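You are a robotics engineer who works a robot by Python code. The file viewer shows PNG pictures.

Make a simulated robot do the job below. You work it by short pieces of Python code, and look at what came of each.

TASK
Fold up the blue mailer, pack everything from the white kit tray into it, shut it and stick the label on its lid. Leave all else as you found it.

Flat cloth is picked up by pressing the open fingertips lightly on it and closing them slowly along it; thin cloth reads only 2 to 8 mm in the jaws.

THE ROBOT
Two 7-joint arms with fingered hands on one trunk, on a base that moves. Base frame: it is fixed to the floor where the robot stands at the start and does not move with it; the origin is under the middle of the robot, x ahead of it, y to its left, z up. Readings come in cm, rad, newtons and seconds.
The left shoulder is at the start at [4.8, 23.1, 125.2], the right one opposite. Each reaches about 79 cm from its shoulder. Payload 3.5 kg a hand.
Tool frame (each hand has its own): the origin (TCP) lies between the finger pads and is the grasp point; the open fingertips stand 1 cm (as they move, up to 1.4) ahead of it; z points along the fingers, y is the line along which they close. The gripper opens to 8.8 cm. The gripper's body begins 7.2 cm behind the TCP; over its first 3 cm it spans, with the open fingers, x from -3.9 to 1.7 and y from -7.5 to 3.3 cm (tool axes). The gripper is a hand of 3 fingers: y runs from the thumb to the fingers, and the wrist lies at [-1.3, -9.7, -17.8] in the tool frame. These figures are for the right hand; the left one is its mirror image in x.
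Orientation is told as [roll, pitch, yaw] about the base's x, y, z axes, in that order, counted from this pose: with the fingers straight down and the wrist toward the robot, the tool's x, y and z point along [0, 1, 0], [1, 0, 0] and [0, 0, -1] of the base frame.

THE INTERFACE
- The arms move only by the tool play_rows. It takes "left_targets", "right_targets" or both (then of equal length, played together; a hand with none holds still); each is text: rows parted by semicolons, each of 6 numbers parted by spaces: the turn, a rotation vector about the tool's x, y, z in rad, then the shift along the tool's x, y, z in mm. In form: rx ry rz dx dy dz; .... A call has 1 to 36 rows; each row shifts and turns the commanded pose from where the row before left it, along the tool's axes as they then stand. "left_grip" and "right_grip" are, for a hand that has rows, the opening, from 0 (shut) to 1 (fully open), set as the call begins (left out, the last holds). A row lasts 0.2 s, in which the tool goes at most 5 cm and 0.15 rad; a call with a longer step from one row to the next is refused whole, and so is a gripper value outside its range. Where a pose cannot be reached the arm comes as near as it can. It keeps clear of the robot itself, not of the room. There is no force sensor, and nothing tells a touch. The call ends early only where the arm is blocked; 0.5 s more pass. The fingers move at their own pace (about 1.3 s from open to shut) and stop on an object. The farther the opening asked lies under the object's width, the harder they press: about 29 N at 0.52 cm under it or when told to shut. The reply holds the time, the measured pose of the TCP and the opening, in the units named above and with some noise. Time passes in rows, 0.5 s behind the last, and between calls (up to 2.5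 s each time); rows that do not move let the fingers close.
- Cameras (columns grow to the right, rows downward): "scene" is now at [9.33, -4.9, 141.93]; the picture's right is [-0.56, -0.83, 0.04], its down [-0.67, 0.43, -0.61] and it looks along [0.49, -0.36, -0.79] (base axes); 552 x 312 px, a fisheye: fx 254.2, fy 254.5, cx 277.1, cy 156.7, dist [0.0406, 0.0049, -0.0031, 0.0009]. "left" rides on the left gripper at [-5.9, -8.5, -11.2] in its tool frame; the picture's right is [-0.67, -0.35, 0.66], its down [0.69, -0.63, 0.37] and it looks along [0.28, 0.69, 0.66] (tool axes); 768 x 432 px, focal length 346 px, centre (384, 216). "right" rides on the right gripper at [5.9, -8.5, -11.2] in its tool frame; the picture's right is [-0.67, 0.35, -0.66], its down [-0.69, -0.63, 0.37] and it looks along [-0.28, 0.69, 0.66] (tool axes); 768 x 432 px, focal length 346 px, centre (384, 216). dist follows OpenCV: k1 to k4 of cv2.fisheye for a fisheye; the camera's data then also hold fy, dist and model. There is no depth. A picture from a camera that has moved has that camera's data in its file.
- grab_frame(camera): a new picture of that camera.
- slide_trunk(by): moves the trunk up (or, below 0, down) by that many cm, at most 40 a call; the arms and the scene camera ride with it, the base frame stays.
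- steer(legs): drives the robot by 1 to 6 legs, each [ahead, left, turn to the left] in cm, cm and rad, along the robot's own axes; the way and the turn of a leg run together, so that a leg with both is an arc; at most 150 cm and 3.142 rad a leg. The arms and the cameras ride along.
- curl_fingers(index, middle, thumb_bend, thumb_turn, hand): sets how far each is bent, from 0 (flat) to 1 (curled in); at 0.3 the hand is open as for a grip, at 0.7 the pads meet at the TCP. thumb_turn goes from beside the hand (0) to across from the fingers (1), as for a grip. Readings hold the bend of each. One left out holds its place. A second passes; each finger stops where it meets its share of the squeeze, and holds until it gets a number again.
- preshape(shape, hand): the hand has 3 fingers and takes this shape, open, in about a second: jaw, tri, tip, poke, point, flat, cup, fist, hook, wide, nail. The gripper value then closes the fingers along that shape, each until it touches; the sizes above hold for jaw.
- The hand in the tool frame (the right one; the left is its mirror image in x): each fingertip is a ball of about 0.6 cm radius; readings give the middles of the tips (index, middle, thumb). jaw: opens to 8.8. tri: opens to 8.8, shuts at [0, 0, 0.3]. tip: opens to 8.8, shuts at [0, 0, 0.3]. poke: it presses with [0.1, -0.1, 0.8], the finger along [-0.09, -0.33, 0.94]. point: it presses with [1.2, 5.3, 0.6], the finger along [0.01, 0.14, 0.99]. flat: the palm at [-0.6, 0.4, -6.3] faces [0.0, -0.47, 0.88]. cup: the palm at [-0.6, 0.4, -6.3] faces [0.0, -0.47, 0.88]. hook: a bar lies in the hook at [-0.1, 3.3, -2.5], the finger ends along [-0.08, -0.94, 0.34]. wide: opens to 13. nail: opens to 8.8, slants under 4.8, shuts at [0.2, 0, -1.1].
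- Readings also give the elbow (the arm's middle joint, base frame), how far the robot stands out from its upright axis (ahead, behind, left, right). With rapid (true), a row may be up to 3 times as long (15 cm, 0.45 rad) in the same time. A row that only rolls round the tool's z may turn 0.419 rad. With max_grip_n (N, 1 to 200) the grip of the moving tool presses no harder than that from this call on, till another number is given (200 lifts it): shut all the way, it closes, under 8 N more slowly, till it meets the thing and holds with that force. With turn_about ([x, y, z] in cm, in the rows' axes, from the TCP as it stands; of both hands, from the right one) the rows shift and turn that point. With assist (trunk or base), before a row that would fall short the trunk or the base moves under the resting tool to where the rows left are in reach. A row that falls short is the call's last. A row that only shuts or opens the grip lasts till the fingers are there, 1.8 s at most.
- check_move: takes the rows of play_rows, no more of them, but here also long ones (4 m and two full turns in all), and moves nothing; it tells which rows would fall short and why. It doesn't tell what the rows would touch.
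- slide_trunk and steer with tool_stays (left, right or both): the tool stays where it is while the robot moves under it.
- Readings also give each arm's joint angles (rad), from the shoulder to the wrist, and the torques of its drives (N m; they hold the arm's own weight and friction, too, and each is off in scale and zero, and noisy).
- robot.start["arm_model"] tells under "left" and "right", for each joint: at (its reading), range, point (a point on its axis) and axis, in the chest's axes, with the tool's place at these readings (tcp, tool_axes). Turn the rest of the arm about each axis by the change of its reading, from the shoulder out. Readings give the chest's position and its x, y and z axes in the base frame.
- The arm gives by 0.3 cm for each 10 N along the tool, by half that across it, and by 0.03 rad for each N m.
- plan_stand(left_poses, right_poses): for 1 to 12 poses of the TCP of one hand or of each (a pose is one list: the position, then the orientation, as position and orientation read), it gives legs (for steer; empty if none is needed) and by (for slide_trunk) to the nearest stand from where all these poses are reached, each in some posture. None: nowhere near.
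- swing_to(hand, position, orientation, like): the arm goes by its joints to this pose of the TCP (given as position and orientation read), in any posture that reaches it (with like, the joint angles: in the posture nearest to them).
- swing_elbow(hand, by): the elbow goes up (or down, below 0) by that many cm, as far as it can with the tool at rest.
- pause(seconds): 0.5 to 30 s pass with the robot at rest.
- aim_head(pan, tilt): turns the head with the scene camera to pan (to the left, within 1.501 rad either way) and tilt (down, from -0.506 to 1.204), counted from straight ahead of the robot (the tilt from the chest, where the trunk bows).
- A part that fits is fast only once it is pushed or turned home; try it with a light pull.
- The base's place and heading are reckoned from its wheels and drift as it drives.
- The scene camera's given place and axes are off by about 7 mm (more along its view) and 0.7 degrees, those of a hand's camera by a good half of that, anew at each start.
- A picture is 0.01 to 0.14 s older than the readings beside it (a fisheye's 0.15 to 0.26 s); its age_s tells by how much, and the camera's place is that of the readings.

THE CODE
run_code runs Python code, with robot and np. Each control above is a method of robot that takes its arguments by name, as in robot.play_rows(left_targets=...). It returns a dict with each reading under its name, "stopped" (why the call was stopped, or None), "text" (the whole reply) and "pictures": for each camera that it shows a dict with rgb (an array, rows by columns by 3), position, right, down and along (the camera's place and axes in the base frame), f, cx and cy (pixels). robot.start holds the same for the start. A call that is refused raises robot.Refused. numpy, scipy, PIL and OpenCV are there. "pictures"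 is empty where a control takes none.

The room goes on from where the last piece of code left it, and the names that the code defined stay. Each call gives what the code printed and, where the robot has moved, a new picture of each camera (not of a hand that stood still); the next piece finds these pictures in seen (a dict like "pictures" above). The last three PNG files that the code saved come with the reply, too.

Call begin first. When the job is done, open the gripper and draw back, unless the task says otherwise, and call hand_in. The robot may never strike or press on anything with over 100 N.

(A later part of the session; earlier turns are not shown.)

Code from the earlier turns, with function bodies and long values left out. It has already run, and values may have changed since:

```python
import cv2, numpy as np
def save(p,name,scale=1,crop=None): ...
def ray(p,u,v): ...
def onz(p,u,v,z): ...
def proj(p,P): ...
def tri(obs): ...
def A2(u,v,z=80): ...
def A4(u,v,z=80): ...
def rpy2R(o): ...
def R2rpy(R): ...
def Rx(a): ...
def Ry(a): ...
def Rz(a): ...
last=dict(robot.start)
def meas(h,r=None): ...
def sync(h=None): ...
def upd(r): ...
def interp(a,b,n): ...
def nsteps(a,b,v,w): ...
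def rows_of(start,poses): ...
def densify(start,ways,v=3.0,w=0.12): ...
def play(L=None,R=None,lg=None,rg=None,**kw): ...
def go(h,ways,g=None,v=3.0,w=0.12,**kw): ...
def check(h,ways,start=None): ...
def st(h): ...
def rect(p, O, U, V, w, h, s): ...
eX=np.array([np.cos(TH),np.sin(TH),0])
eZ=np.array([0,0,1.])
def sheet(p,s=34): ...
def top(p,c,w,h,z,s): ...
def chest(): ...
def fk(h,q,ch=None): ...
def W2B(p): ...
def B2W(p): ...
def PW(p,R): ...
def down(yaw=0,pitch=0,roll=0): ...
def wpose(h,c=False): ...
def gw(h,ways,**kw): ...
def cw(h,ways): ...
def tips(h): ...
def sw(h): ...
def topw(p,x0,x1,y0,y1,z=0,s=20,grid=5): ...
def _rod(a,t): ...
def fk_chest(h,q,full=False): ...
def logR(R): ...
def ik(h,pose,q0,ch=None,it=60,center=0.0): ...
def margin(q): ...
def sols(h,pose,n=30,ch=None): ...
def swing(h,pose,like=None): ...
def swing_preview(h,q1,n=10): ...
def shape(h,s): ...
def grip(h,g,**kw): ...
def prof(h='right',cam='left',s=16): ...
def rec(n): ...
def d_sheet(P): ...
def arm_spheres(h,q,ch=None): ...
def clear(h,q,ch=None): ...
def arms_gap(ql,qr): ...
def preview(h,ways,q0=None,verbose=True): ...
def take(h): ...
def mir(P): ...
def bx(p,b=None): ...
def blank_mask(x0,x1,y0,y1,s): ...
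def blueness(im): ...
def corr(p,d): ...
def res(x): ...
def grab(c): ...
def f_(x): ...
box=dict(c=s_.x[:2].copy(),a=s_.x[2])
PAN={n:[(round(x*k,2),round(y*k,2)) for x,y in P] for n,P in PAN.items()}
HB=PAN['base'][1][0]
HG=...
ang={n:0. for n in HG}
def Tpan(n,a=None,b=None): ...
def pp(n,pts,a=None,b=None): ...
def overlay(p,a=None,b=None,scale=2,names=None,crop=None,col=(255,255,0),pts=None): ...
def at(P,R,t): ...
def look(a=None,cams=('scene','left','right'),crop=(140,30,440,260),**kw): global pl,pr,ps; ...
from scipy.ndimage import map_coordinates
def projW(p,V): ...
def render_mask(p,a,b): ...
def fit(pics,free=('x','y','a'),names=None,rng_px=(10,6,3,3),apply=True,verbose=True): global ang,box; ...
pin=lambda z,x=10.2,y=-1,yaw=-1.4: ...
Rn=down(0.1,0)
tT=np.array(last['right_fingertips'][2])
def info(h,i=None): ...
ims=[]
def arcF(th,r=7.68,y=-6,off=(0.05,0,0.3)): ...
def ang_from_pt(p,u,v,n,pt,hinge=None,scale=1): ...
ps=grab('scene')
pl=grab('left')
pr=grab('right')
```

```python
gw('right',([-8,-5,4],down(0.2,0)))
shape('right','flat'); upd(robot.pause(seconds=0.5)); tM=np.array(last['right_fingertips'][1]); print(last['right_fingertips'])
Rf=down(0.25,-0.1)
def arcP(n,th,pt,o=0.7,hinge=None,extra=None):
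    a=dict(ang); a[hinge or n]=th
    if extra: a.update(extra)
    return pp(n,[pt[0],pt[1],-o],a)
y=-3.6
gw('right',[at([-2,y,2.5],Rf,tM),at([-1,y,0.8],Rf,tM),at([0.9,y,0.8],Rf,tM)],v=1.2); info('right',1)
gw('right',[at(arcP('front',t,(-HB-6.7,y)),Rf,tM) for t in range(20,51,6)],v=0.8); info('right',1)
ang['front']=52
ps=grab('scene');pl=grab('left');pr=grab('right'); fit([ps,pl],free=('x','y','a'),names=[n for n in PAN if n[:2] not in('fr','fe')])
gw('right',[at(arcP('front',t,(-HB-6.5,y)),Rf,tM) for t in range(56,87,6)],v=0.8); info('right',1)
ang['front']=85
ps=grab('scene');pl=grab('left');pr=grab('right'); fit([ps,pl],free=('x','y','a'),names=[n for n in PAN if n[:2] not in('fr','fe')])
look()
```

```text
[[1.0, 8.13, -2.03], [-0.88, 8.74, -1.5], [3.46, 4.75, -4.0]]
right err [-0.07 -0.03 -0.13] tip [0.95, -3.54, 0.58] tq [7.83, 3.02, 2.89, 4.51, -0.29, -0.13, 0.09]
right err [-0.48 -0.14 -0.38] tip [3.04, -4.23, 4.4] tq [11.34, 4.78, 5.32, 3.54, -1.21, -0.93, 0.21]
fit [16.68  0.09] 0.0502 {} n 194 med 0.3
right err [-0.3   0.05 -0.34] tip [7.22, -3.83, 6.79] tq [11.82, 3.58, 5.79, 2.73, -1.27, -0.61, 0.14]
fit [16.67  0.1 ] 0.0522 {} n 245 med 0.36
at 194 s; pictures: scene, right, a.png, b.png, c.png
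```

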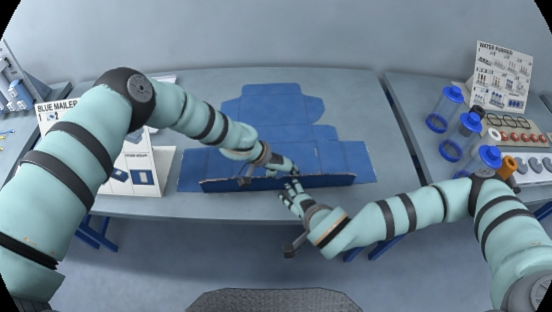

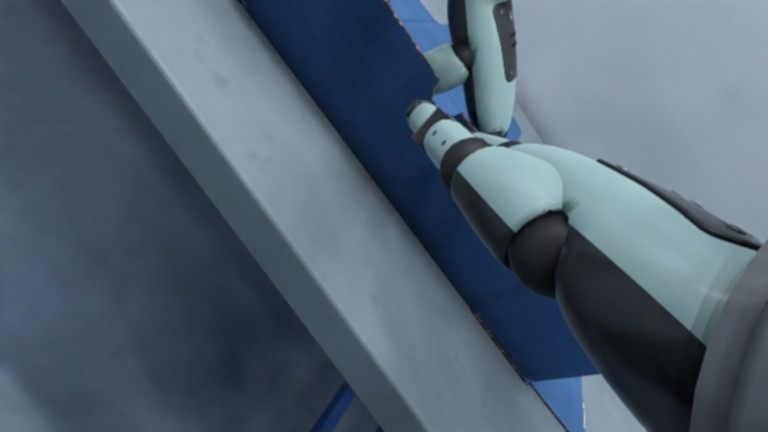

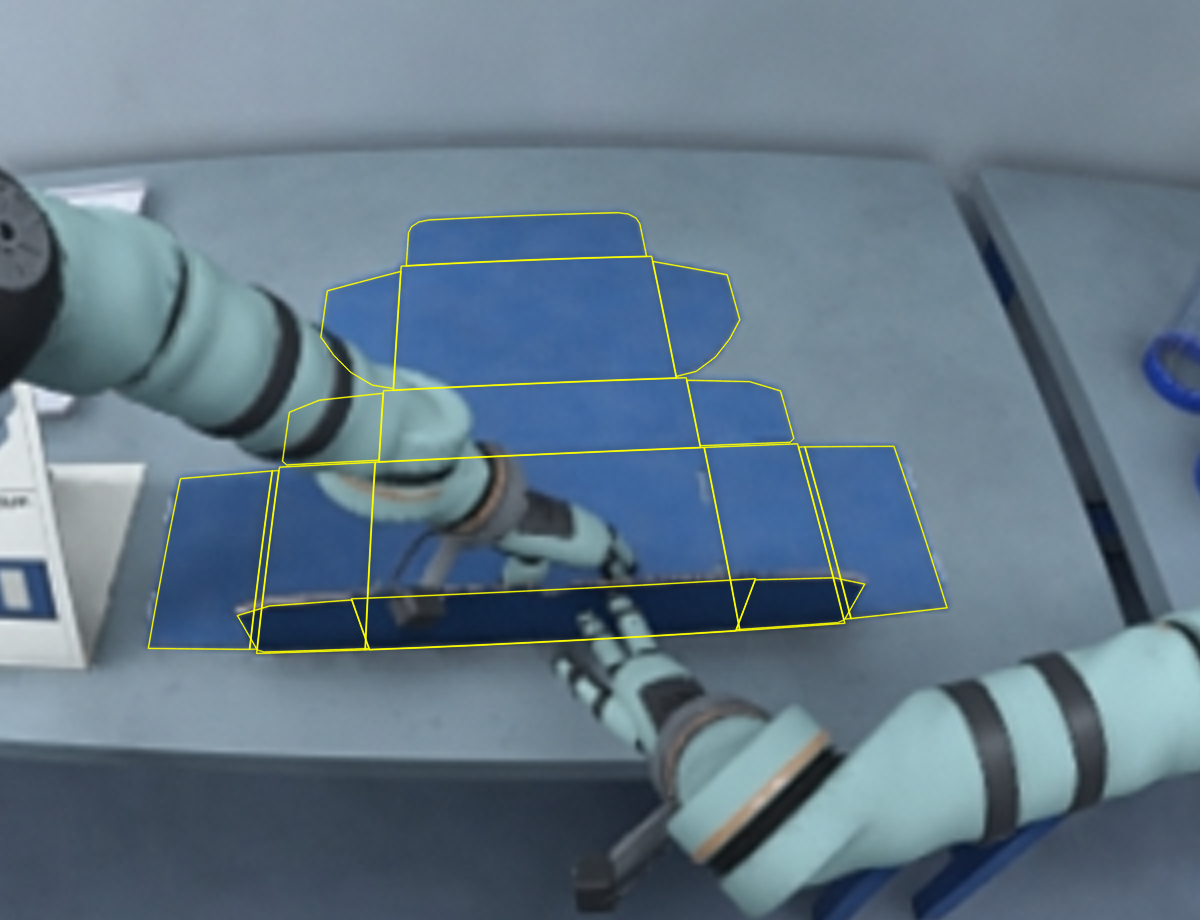

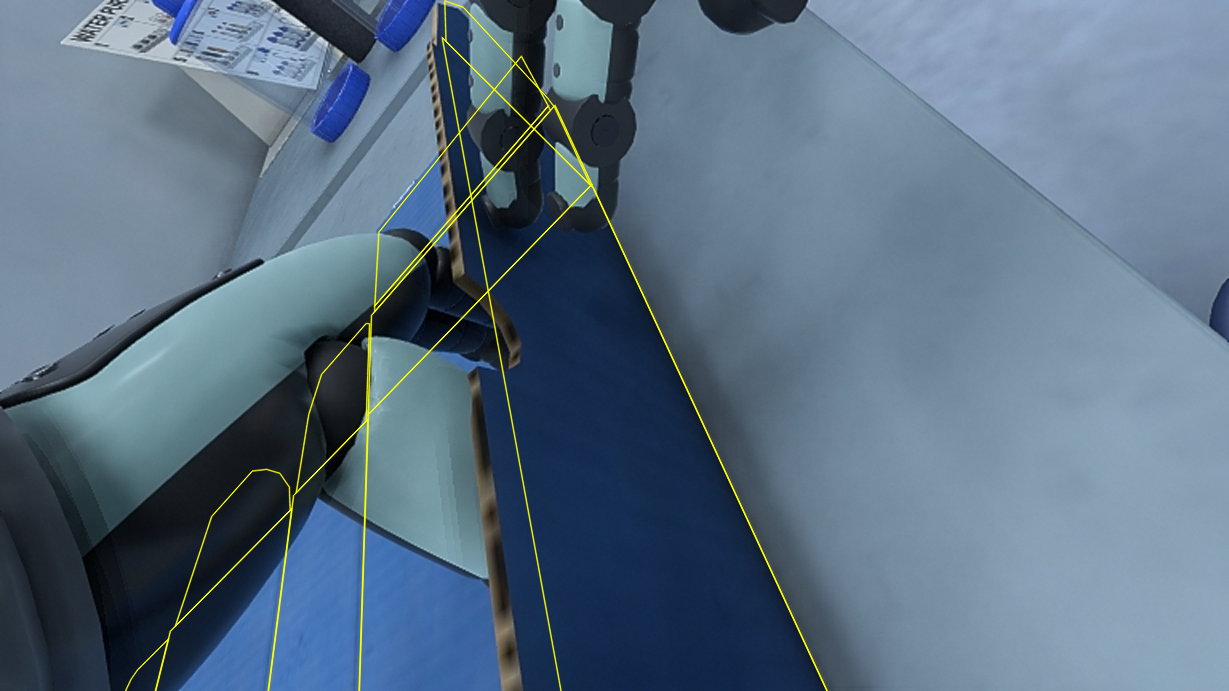

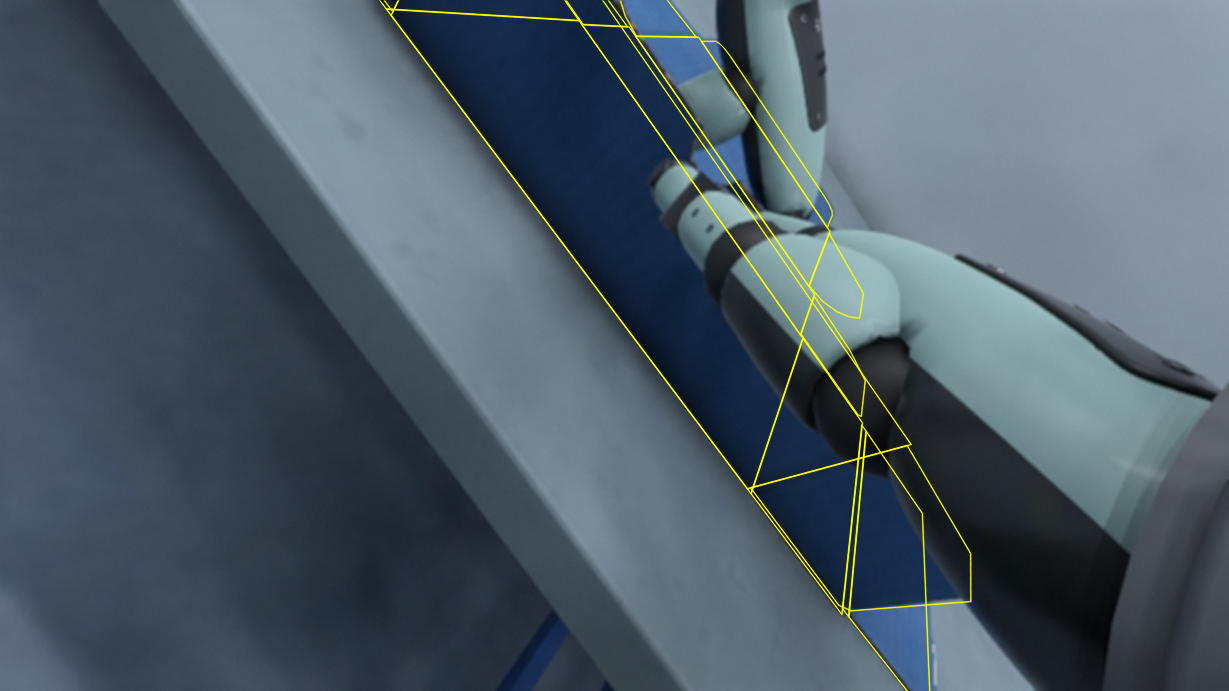

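```python
gw('right',[at(arcP('front',t,(-HB-6.5,y)),Rf,tM) for t in (75,60,45,35)]+[at([-2,y,6],Rf,tM)],v=1.2)
gw('left',[pin(3),pin(3,18.0,-1,-1.3)],v=2); gw('left',pin(0.85,18.0,-1,-1.3),v=0.6)
ang['front']=62
ps=grab('scene');pl=grab('left');pr=grab('right'); fit([ps,pl],free=('x','y','a'),names=[n for n in PAN if n[:2] not in('fr','fe')])
look()
```

```text
fit [16.84  0.06] 0.0549 {} n 201 med 0.28
at 201 s; pictures: scene, right, left, a.png, b.png, c.png
```

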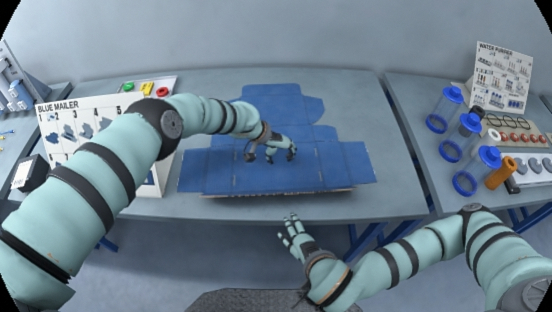

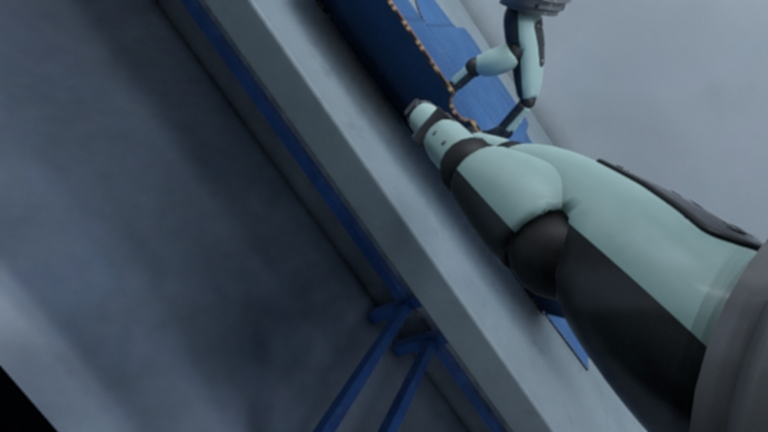

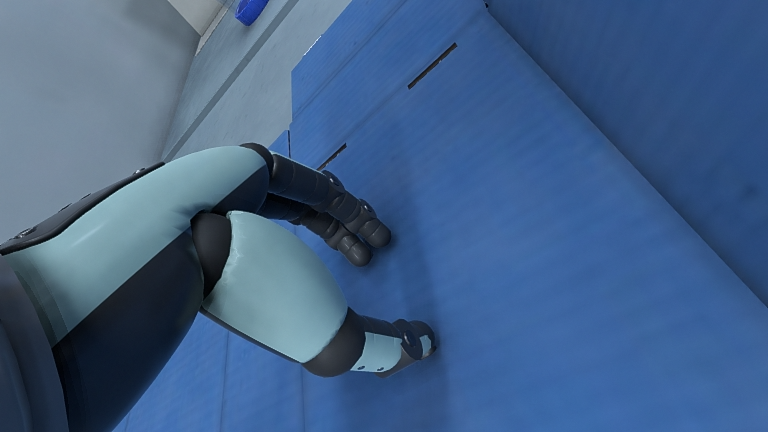

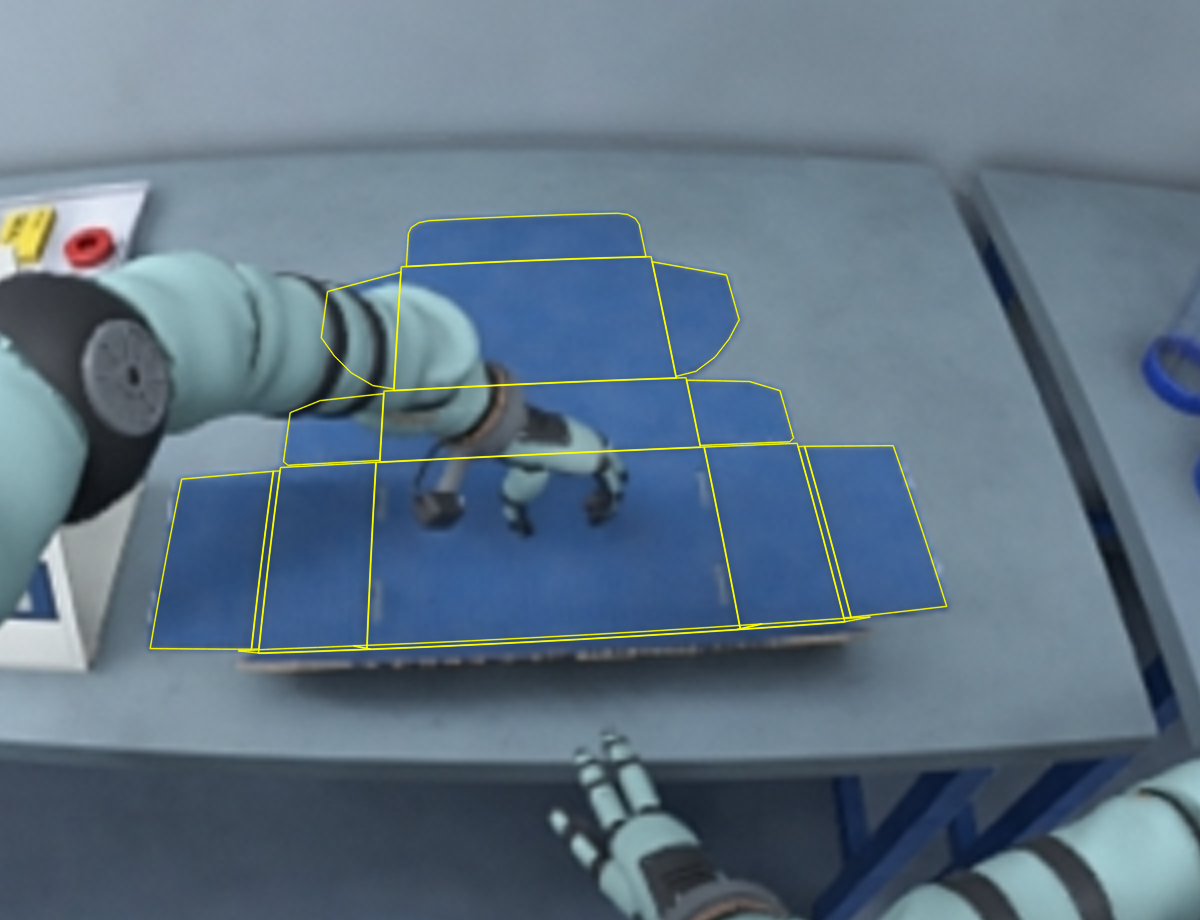

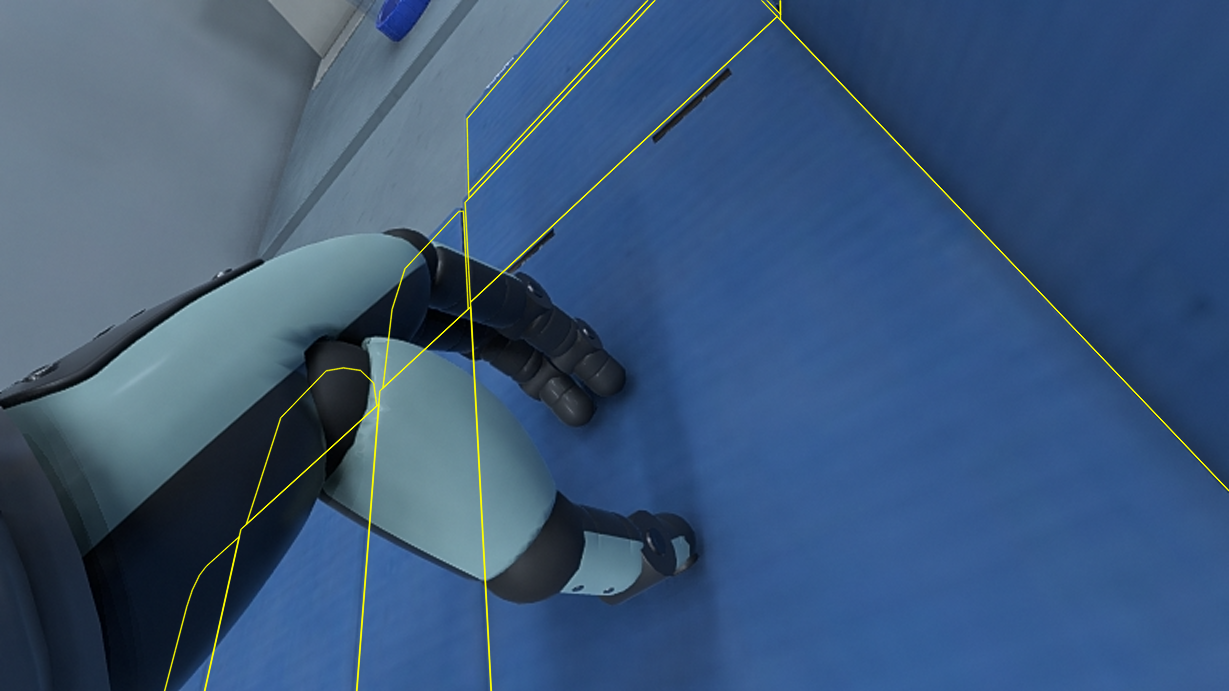

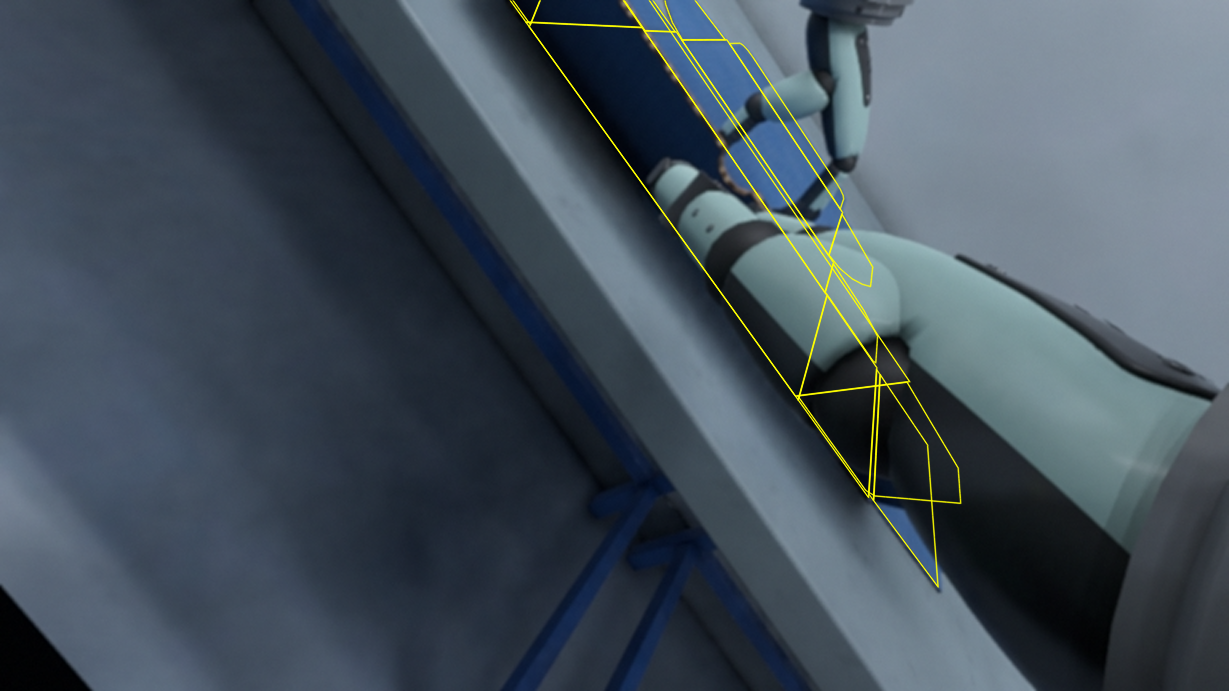

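```python
def edge_fit(p,n,seg,hinge=None,lo=0,hi=180,step=0.5):
    # finds the brown cut edge of a panel
    f=p['rgb'].astype(np.float32); br=cv2.GaussianBlur((f[...,0]-f[...,2])/(f.sum(2)+30),(0,0),0.7)
    S=np.linspace(seg[0],seg[1],60); out=[]
    for t in np.arange(lo,hi,step):
        a=dict(ang);a[hinge or n]=t; q=projW(p,pp(n,S,a)); ok=(q[:,0]>2)&(q[:,1]>2)&(q[:,0]<f.shape[1]-3)&(q[:,1]<f.shape[0]-3)
        if ok.sum()<10: continue
        a[hinge or n]=t+1; d=projW(p,pp(n,S,a))-q; tt=np.gradient(q,axis=0); tt/=np.linalg.norm(tt,axis=1)[:,None]+1e-9; N=np.c_[tt[:,1],-tt[:,0]]*3
        g=lambda Q:map_coordinates(br,[Q[ok,1],Q[ok,0]],order=1,mode='nearest')
        out.append((np.mean(np.clip(g(q)-np.maximum(g(q+N),g(q-N)),-0.02,0.2)),t))
    out.sort(reverse=True); return out[0][1],round(float(out[0][0]),3)
FS=[(-16.15,-12.8),(-16.15,12.8)]
print(edge_fit(ps,'front',FS))
NF=[n for n in PAN if n[:2] not in('fr','fe')]
gw('right',[at(arcP('front',t,(-HB-6.3,y)),Rf,tM) for t in range(42,131,8)],v=0.9); info('right',1); info('left')
ps=grab('scene');pl=grab('left'); fit([ps,pl],names=NF); print('held',edge_fit(ps,'front',FS)); save(overlay(ps,scale=4,crop=(140,30,440,260),names=['base']),'a.png')
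gw('right',[at(arcP('front',t,(-HB-6.3,y)),Rf,tM) for t in range(122,60,-8)],v=1.5)
ps=grab('scene');pl=grab('left'); fit([ps,pl],names=NF); t=edge_fit(ps,'front',FS); print('rest',t); ang['front']=t[0]; save(overlay(ps,scale=4,crop=(140,30,440,260)),'b.png')
```

```text
(np.float64(50.5), 0.038)
right err [-0.08  0.18 -0.03] tip [12.65, -3.48, 6.36] tq [11.7, 4.29, 4.96, 1.78, -0.7, -0.25, 0.19]
left err [0.22 0.05 0.52] tip [[18.43, -3.57, 0.99], [19.78, -3.11, 1.12], [17.5, 1.58, 1.05]] tq [8.14, 0.52, -0.66, 0.7, -0.47, -0.44, 0.03]
fit [17.15  0.11] 0.0528 {} n 246 med 0.3
held (np.float64(55.0), 0.003)
fit [17.34  0.12] 0.0536 {} n 239 med 0.22
rest (np.float64(83.5), 0.1)
at 207 s; pictures: scene, right, a.png, b.png
```

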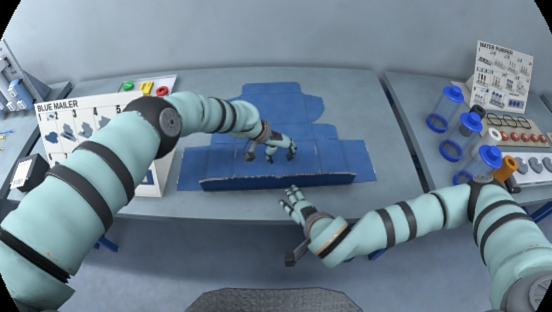

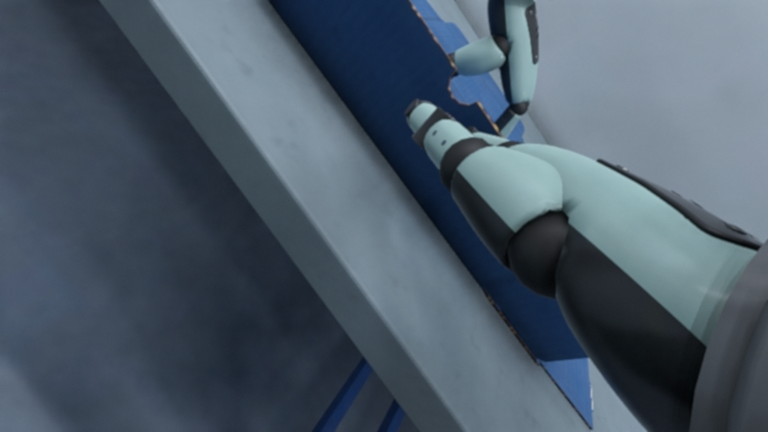

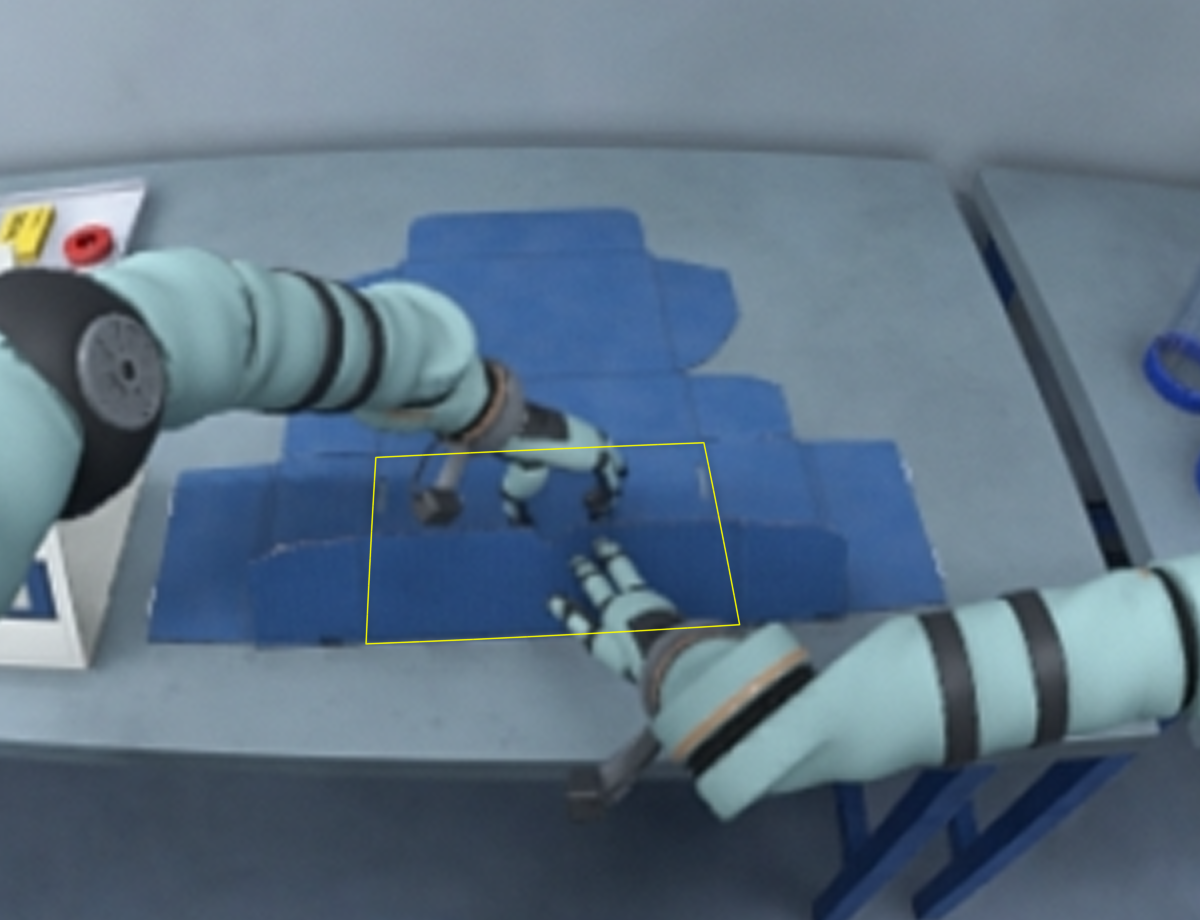

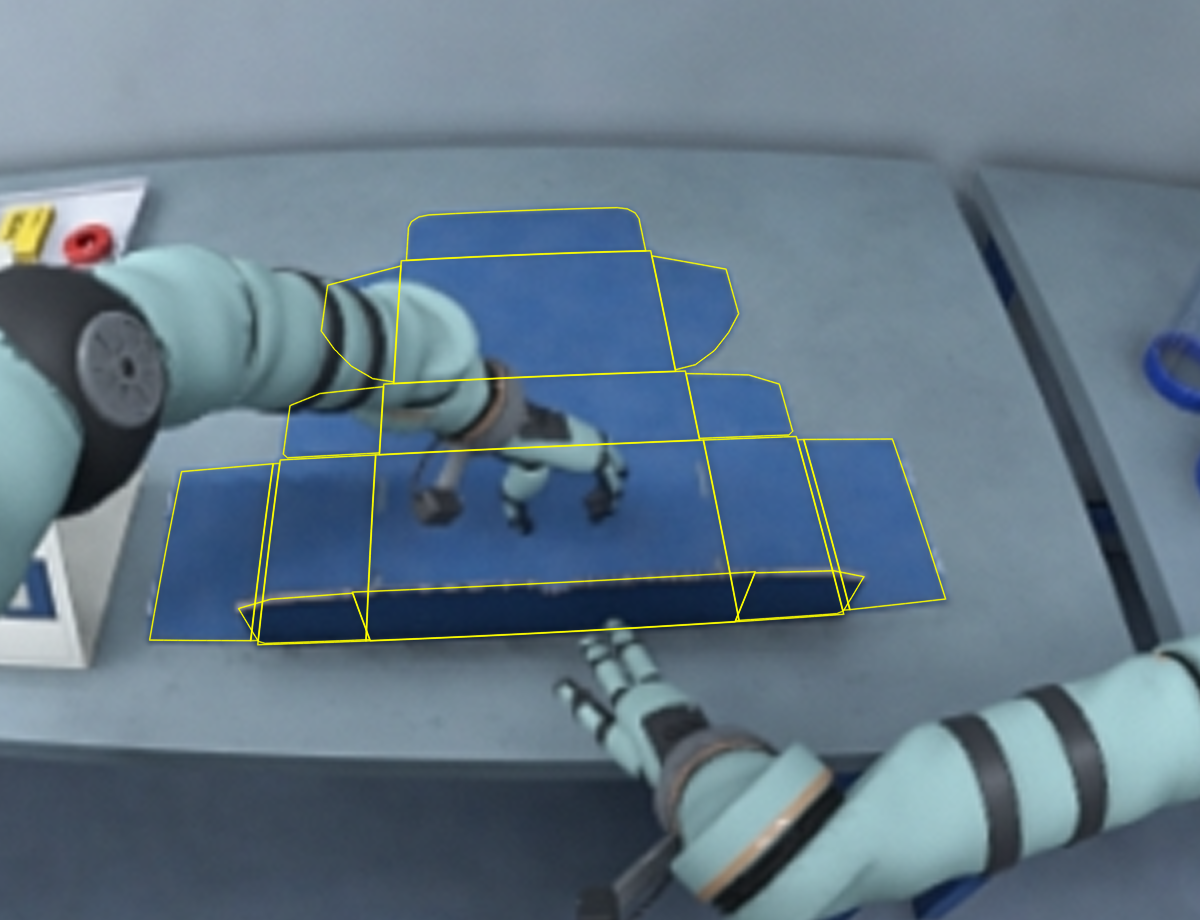

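```python
def tip_angle(n,P,o=0.55):
    par,pt,ax=HG[n]; R,t=Tpan(par); l=R.T@(np.array(P)-t)-np.array([pt[0],pt[1],0]); u=np.cross([0,0,1.],[ax[0],ax[1],0])
    r=np.hypot(l@u,l[2]); return round(np.degrees(np.arctan2(l[2],l@u)+np.arcsin(min(1,o/r))),1),round(r,2)
gw('right',[at(arcP('front',t,(-HB-6.3,y)),Rf,tM) for t in list(range(74,131,8))+[134]],v=0.9); info('right',1)
ps=grab('scene');pl=grab('left'); fit([ps,pl],names=NF); print(tip_angle('front',tips('right')[1]))
gw('right',[at(arcP('front',t,(-HB-6.3,y)),Rf,tM) for t in range(122,60,-8)],v=1.5)
ps=grab('scene');pl=grab('left'); fit([ps,pl],names=NF); t=edge_fit(ps,'front',FS); print('rest',t); ang['front']=t[0]; save(overlay(ps,scale=4,crop=(140,30,440,260)),'b.png')
```

```text
right err [-0.15  0.04 -0.1 ] tip [12.93, -3.6, 5.46] tq [12.05, 4.99, 5.07, 0.96, -0.72, -0.27, 0.08]
fit [17.4  0.1] 0.0594 {} n 245 med 0.31
(np.float64(130.7), np.float64(6.46))
fit [17.65  0.08] 0.0598 {} n 241 med 0.22
rest (np.float64(91.5), 0.091)
at 211 s; pictures: scene, right, b.png
```

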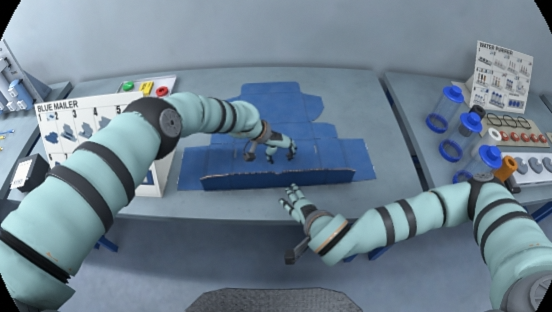

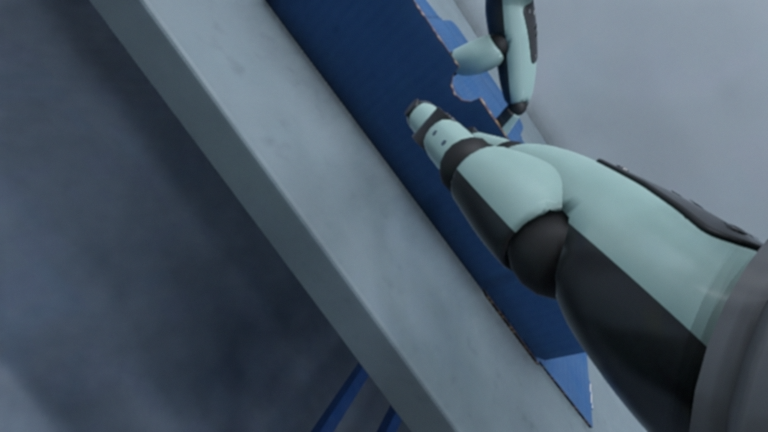

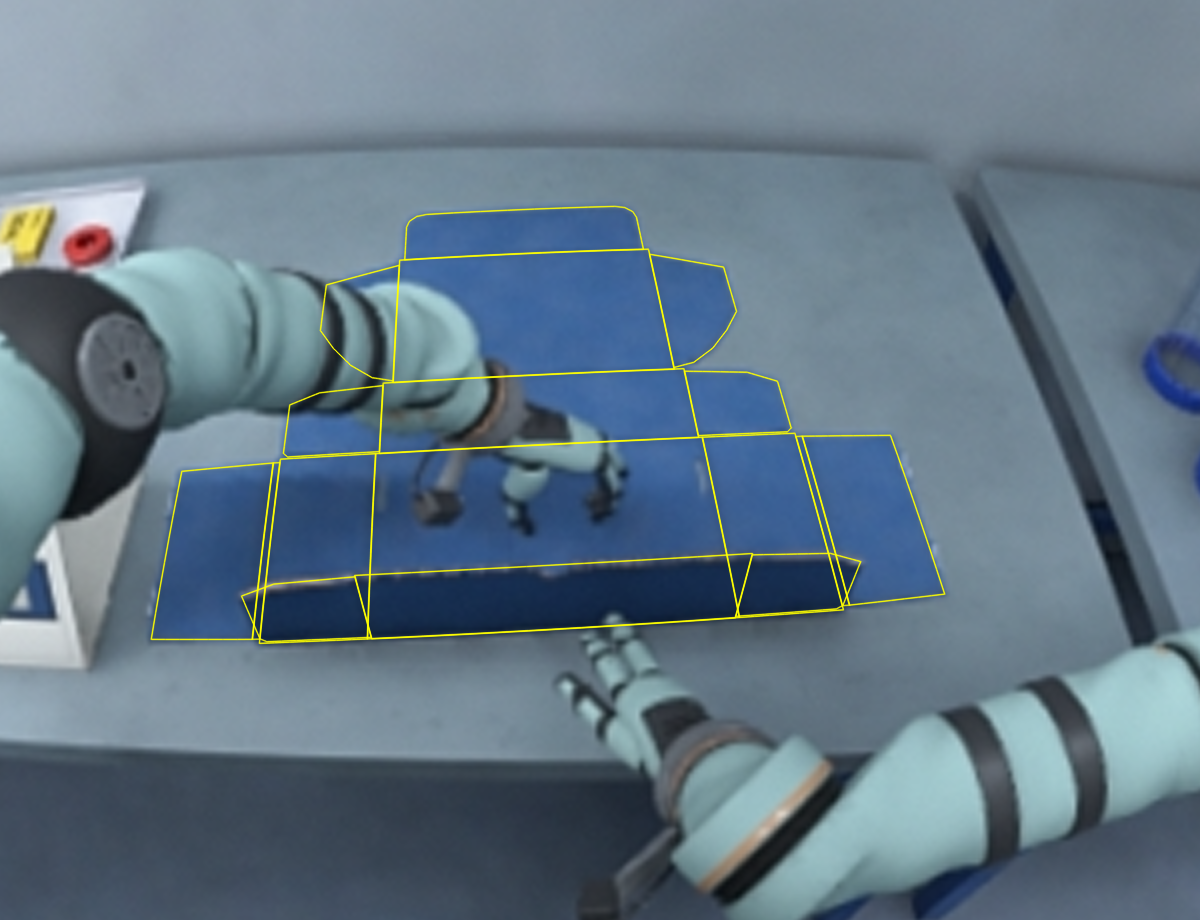

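```python
gw('left',[pin(14,18,-1,-1.3),([8,14,24],down(-0.6,0))],g=1.0)
gw('right',[([-6,-8,14],down(0.3,0)),([2,-20,18],down(0.8,0.3))]); shape('right','jaw')
best=[]
for yaw in np.arange(0.6,2.6,0.2):
  for pit in (0.3,0.6,0.9,1.2):
    R=down(yaw,pit); al=R@np.array([-0.28,0.69,0.66]); 
    q,ep,er,_=ik('right',PW([0,-22,20],R),last['right_joint angles'])
    if ep<0.1 and er<0.01: best.append((round(al@np.array([-0.65,0.35,-0.67]),2),round(yaw,1),pit,round(margin(q),2),al.round(2)))
for b in sorted(best,key=lambda b:-b[0])[:8]: print(b)
```

```text
(np.float64(0.84), np.float64(2.4), 0.3, np.float64(0.48), array([-0.15,  0.52, -0.83]))
(np.float64(0.78), np.float64(2.2), 0.3, np.float64(0.49), array([-0.05,  0.54, -0.83]))
(np.float64(0.72), np.float64(2.4), 0.6, np.float64(0.32), array([ 0.04,  0.34, -0.93]))
(np.float64(0.71), np.float64(2.0), 0.3, np.float64(0.46), array([ 0.06,  0.54, -0.83]))
(np.float64(0.67), np.float64(2.2), 0.6, np.float64(0.34), array([ 0.11,  0.32, -0.93]))
(np.float64(0.63), np.float64(1.8), 0.3, np.float64(0.44), array([ 0.17,  0.52, -0.83]))
(np.float64(0.62), np.float64(2.0), 0.6, np.float64(0.36), array([ 0.17,  0.3 , -0.93]))
(np.float64(0.57), np.float64(1.8), 0.6, np.float64(0.38), array([ 0.23,  0.26, -0.93]))
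at 220 s; pictures: scene, right, left
```

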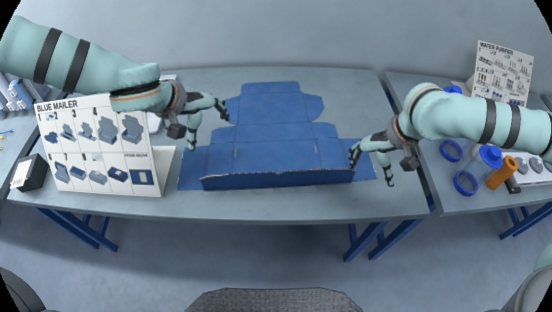

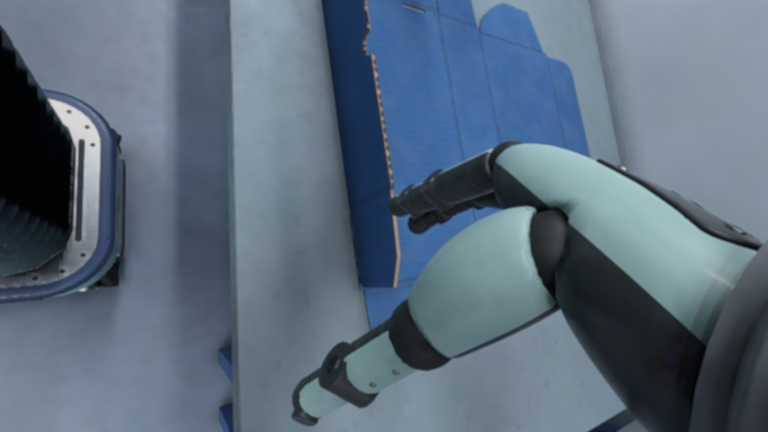

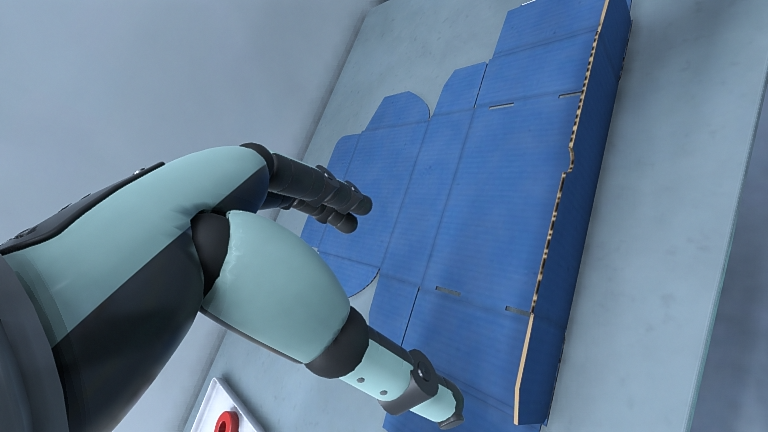

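```python
ways=[([0,-22,20],down(1.5,0.1)),([-3,-24,18],down(2.2,-0.1))]
preview('right',ways); print(cw('right',ways))
gw('right',ways); sw('right')
pr=grab('right')
im=rect(pr,W2B([-70,0.7,50]),eX,-eZ,90,130,7).copy()
for x in range(-70,21,10): cv2.line(im,((x+70)*7,0),((x+70)*7,910),(255,255,0),1); cv2.putText(im,str(x),((x+70)*7+2,12),0,0.45,(255,0,0),1)
for z in range(-80,51,10): cv2.line(im,(0,(50-z)*7),(630,(50-z)*7),(255,255,0),1); cv2.putText(im,str(z),(2,(50-z)*7-2),0,0.45,(255,0,0),1)
save(im,'a.png'); print(B2W(pr['position']))
```

```text
right preview {'sheet': 50.8, 'table': 22.7, 'jars': 15.6, 'wall': 61.7} gap 27.8 ikerr 0.01 margin 0.14 q [ 1.05  1.38 -1.19  1.87  2.73 -1.55 -1.22]
every row is in reach
right fingertips at the last pose, as now bent (base frame): [[51.5, -60.6, 98.0], [52.2, -59.2, 98.1], [59.5, -66.2, 97.3]]
right W [ -2.88 -23.8   17.7 ] rpy [ 0.002 -0.106  2.204] err [ 0.12  0.2  -0.3 ] ang 0.008 w 8.6 bend [0.31, 0.3, 0.27, 0.97] q [ 1.04  1.37 -1.17  1.88  2.73 -1.56 -1.2 ]
[ -1.904 -34.848  27.886]
at 226 s; pictures: scene, right, a.png
```

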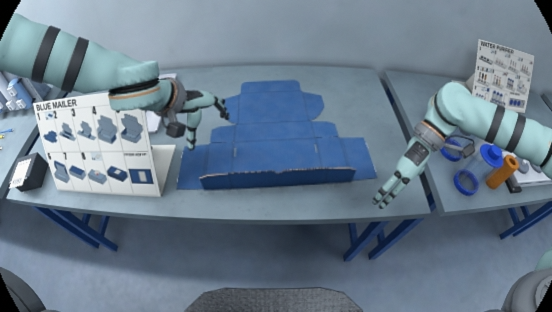

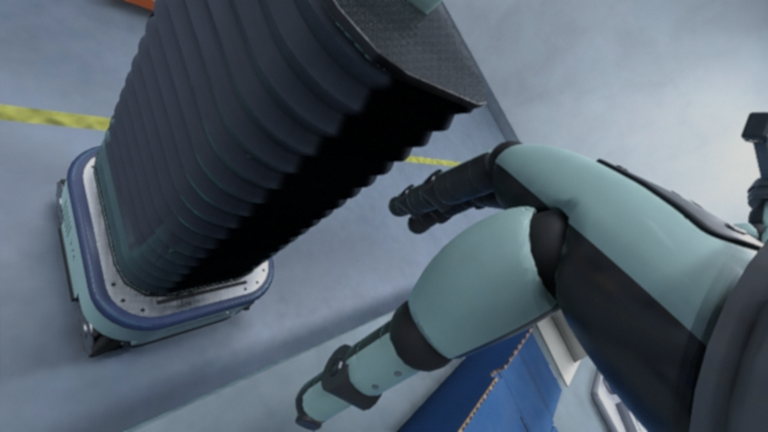

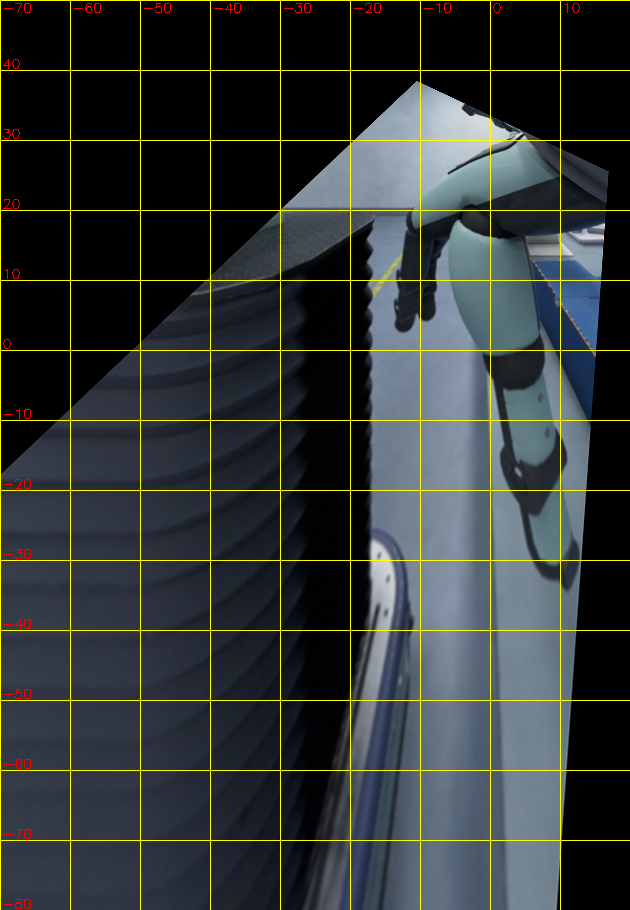

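```python
gw('right',[([0,-24,22],down(1.4,0)),([2,-28,24],down(0.5,0))])
ps=grab('scene');pl=grab('left');pr=grab('right'); fit([ps,pl,pr],names=NF)
print(edge_fit(pl,'front',FS),edge_fit(ps,'front',FS))
def BP(p,R,b=None):
    b=b or box; return (bx(p,b),Rz(b['a'])@R)
ways=[BP([-8.5,4,16],down(0)),BP([-8.5,4,5.0],down(0))]
preview('left',ways)
gw('left',ways[0],g=0.5); gw('left',ways[1],v=2); grip('left',0.0); sw('left'); print(last['left_fingertips'])
look(cams=('scene','left'))
```

```text
fit [17.65  0.05] 0.0599 {} n 549 med 0.3
(np.float64(91.5), 0.172) (np.float64(91.5), 0.087)
left preview {'sheet': 22.6, 'table': 9.8, 'jars': 44.6, 'wall': 59.4} gap 19.9 ikerr 0.01 margin 0.16 q [ 1.7   0.36 -2.13  1.69 -2.7   1.16 -1.2 ]
left W [8.86 3.55 5.17] rpy [0.001 0.001 0.06 ] err [-0.07  0.01  0.17] ang 0.001 w 0.03 bend [0.7, 0.71, 0.7, 1.0] q [ 1.73  0.36 -2.14  1.72 -2.7   1.16 -1.18]
[[-0.46, 0.22, 0.3], [0.94, 0.31, 0.19], [0.03, -0.76, 0.28]]
at 241 s; pictures: scene, right, left, a.png, b.png
```

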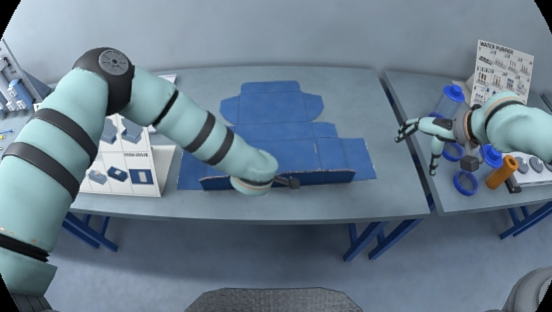

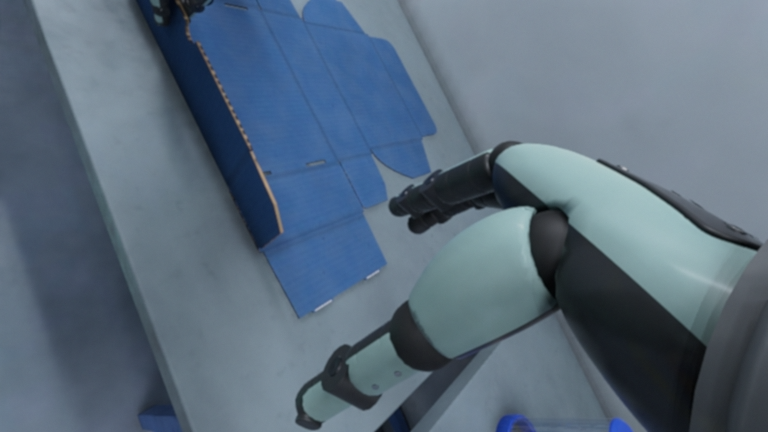

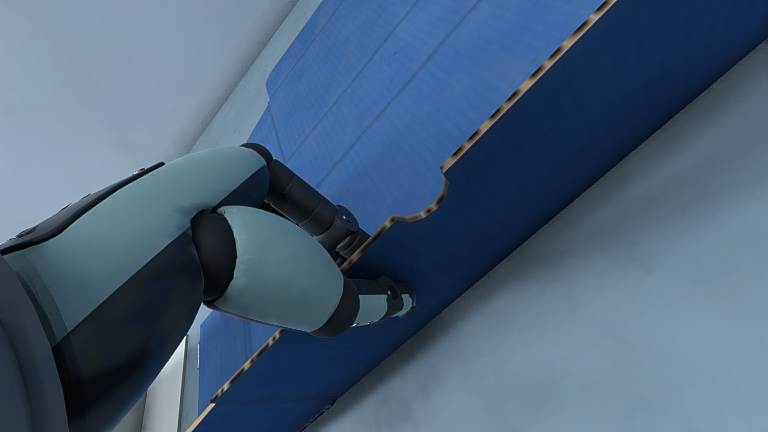

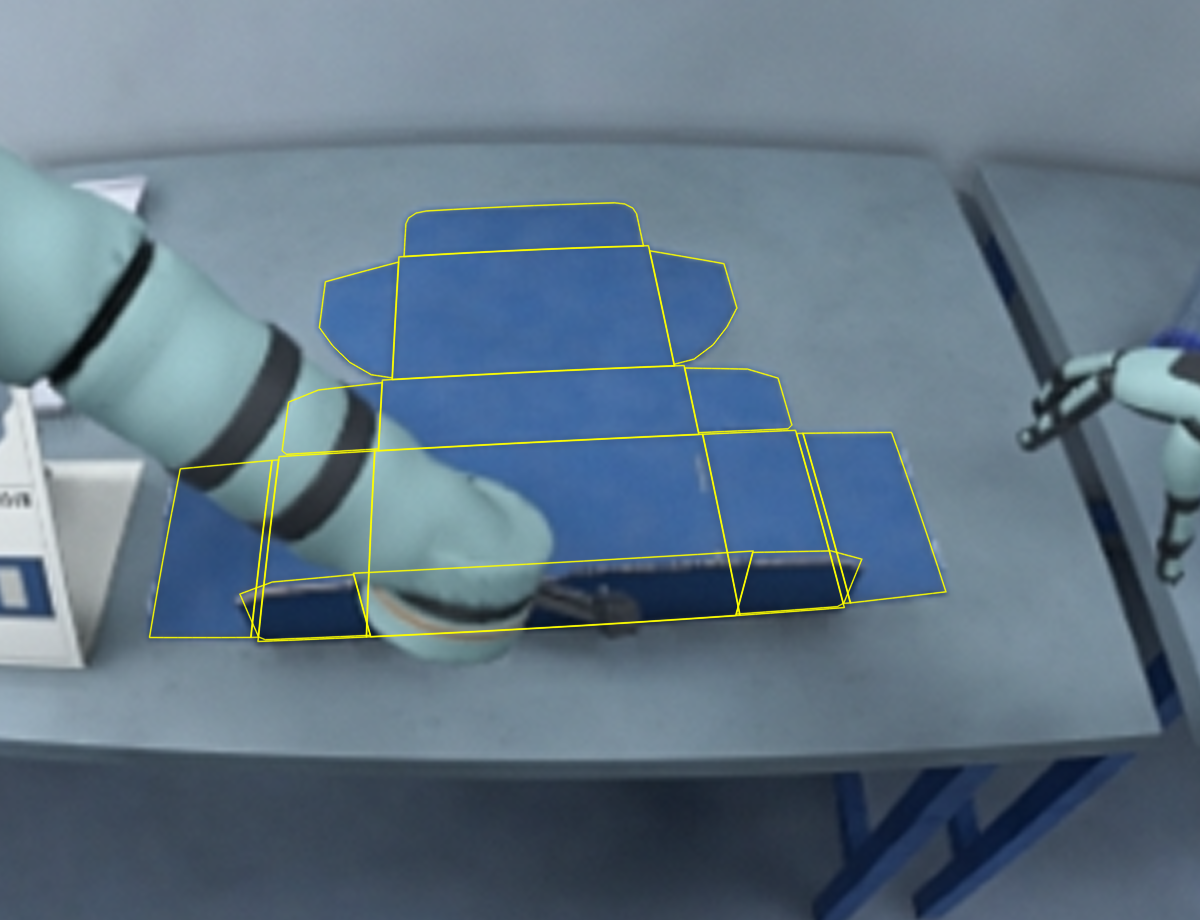

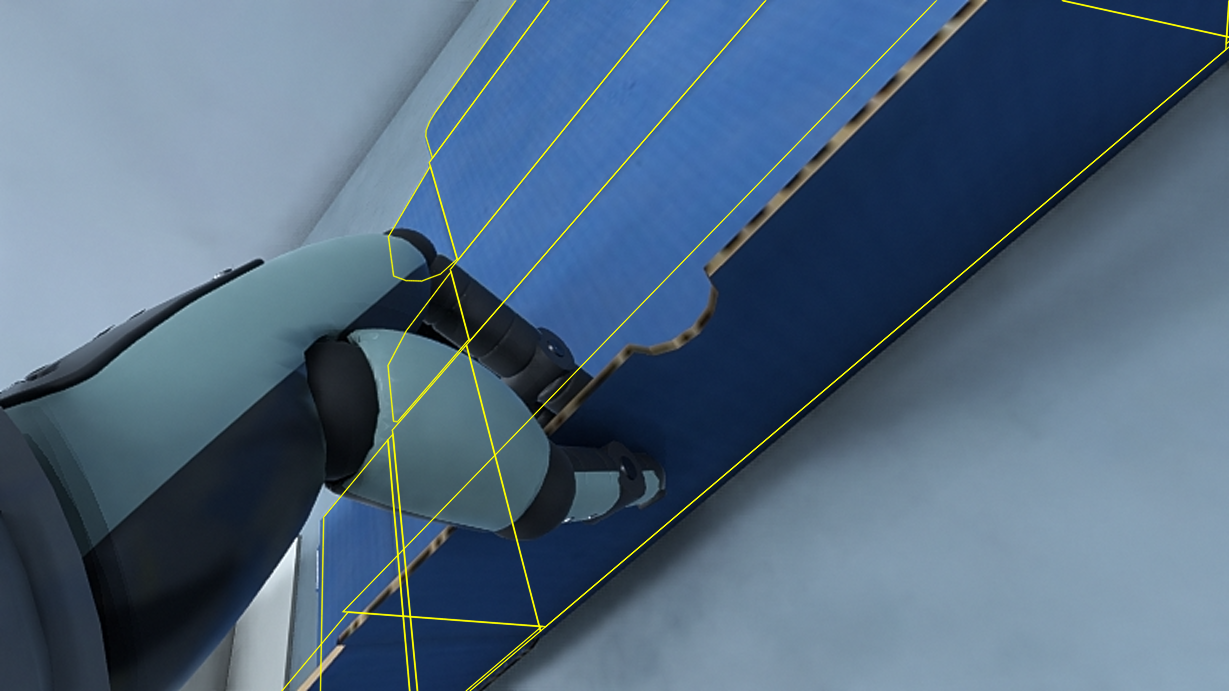

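```python
def carry(h,c1,a1,n=10,v=1.2,dz=0):
    global box
    p,R=wpose(h,True); c0=np.r_[box['c'],0]; a0=box['a']; ways=[]
    for t in np.linspace(0,1,n+1)[1:]:
        Q=Rz((a1-a0)*t); ways.append((c0+(np.r_[c1,0]-c0)*t+Q@(p-c0)+np.array([0,0,dz]),Q@R))
    r=gw(h,ways,v=v,w=0.06); box=dict(c=np.array(c1,float),a=a1); return r
carry('left',(18.3,-0.8),-0.35); sw('left')
ps=grab('scene');pl=grab('left');pr=grab('right'); fit([ps,pl,pr],names=NF,rng_px=(20,12,6,3))
look(cams=('scene',))
```

```text
left W [11.81  5.89  5.14] rpy [ 0.01  -0.001 -0.346] err [0.12 0.02 0.14] ang 0.011 w 0.03 bend [0.69, 0.72, 0.7, 1.0] q [ 1.7   0.51 -2.19  1.69 -2.82  0.76 -1.34]
fit [19.74  0.87] -0.1105 {} n 181 med 0.51
at 244 s; pictures: scene, left, a.png
```

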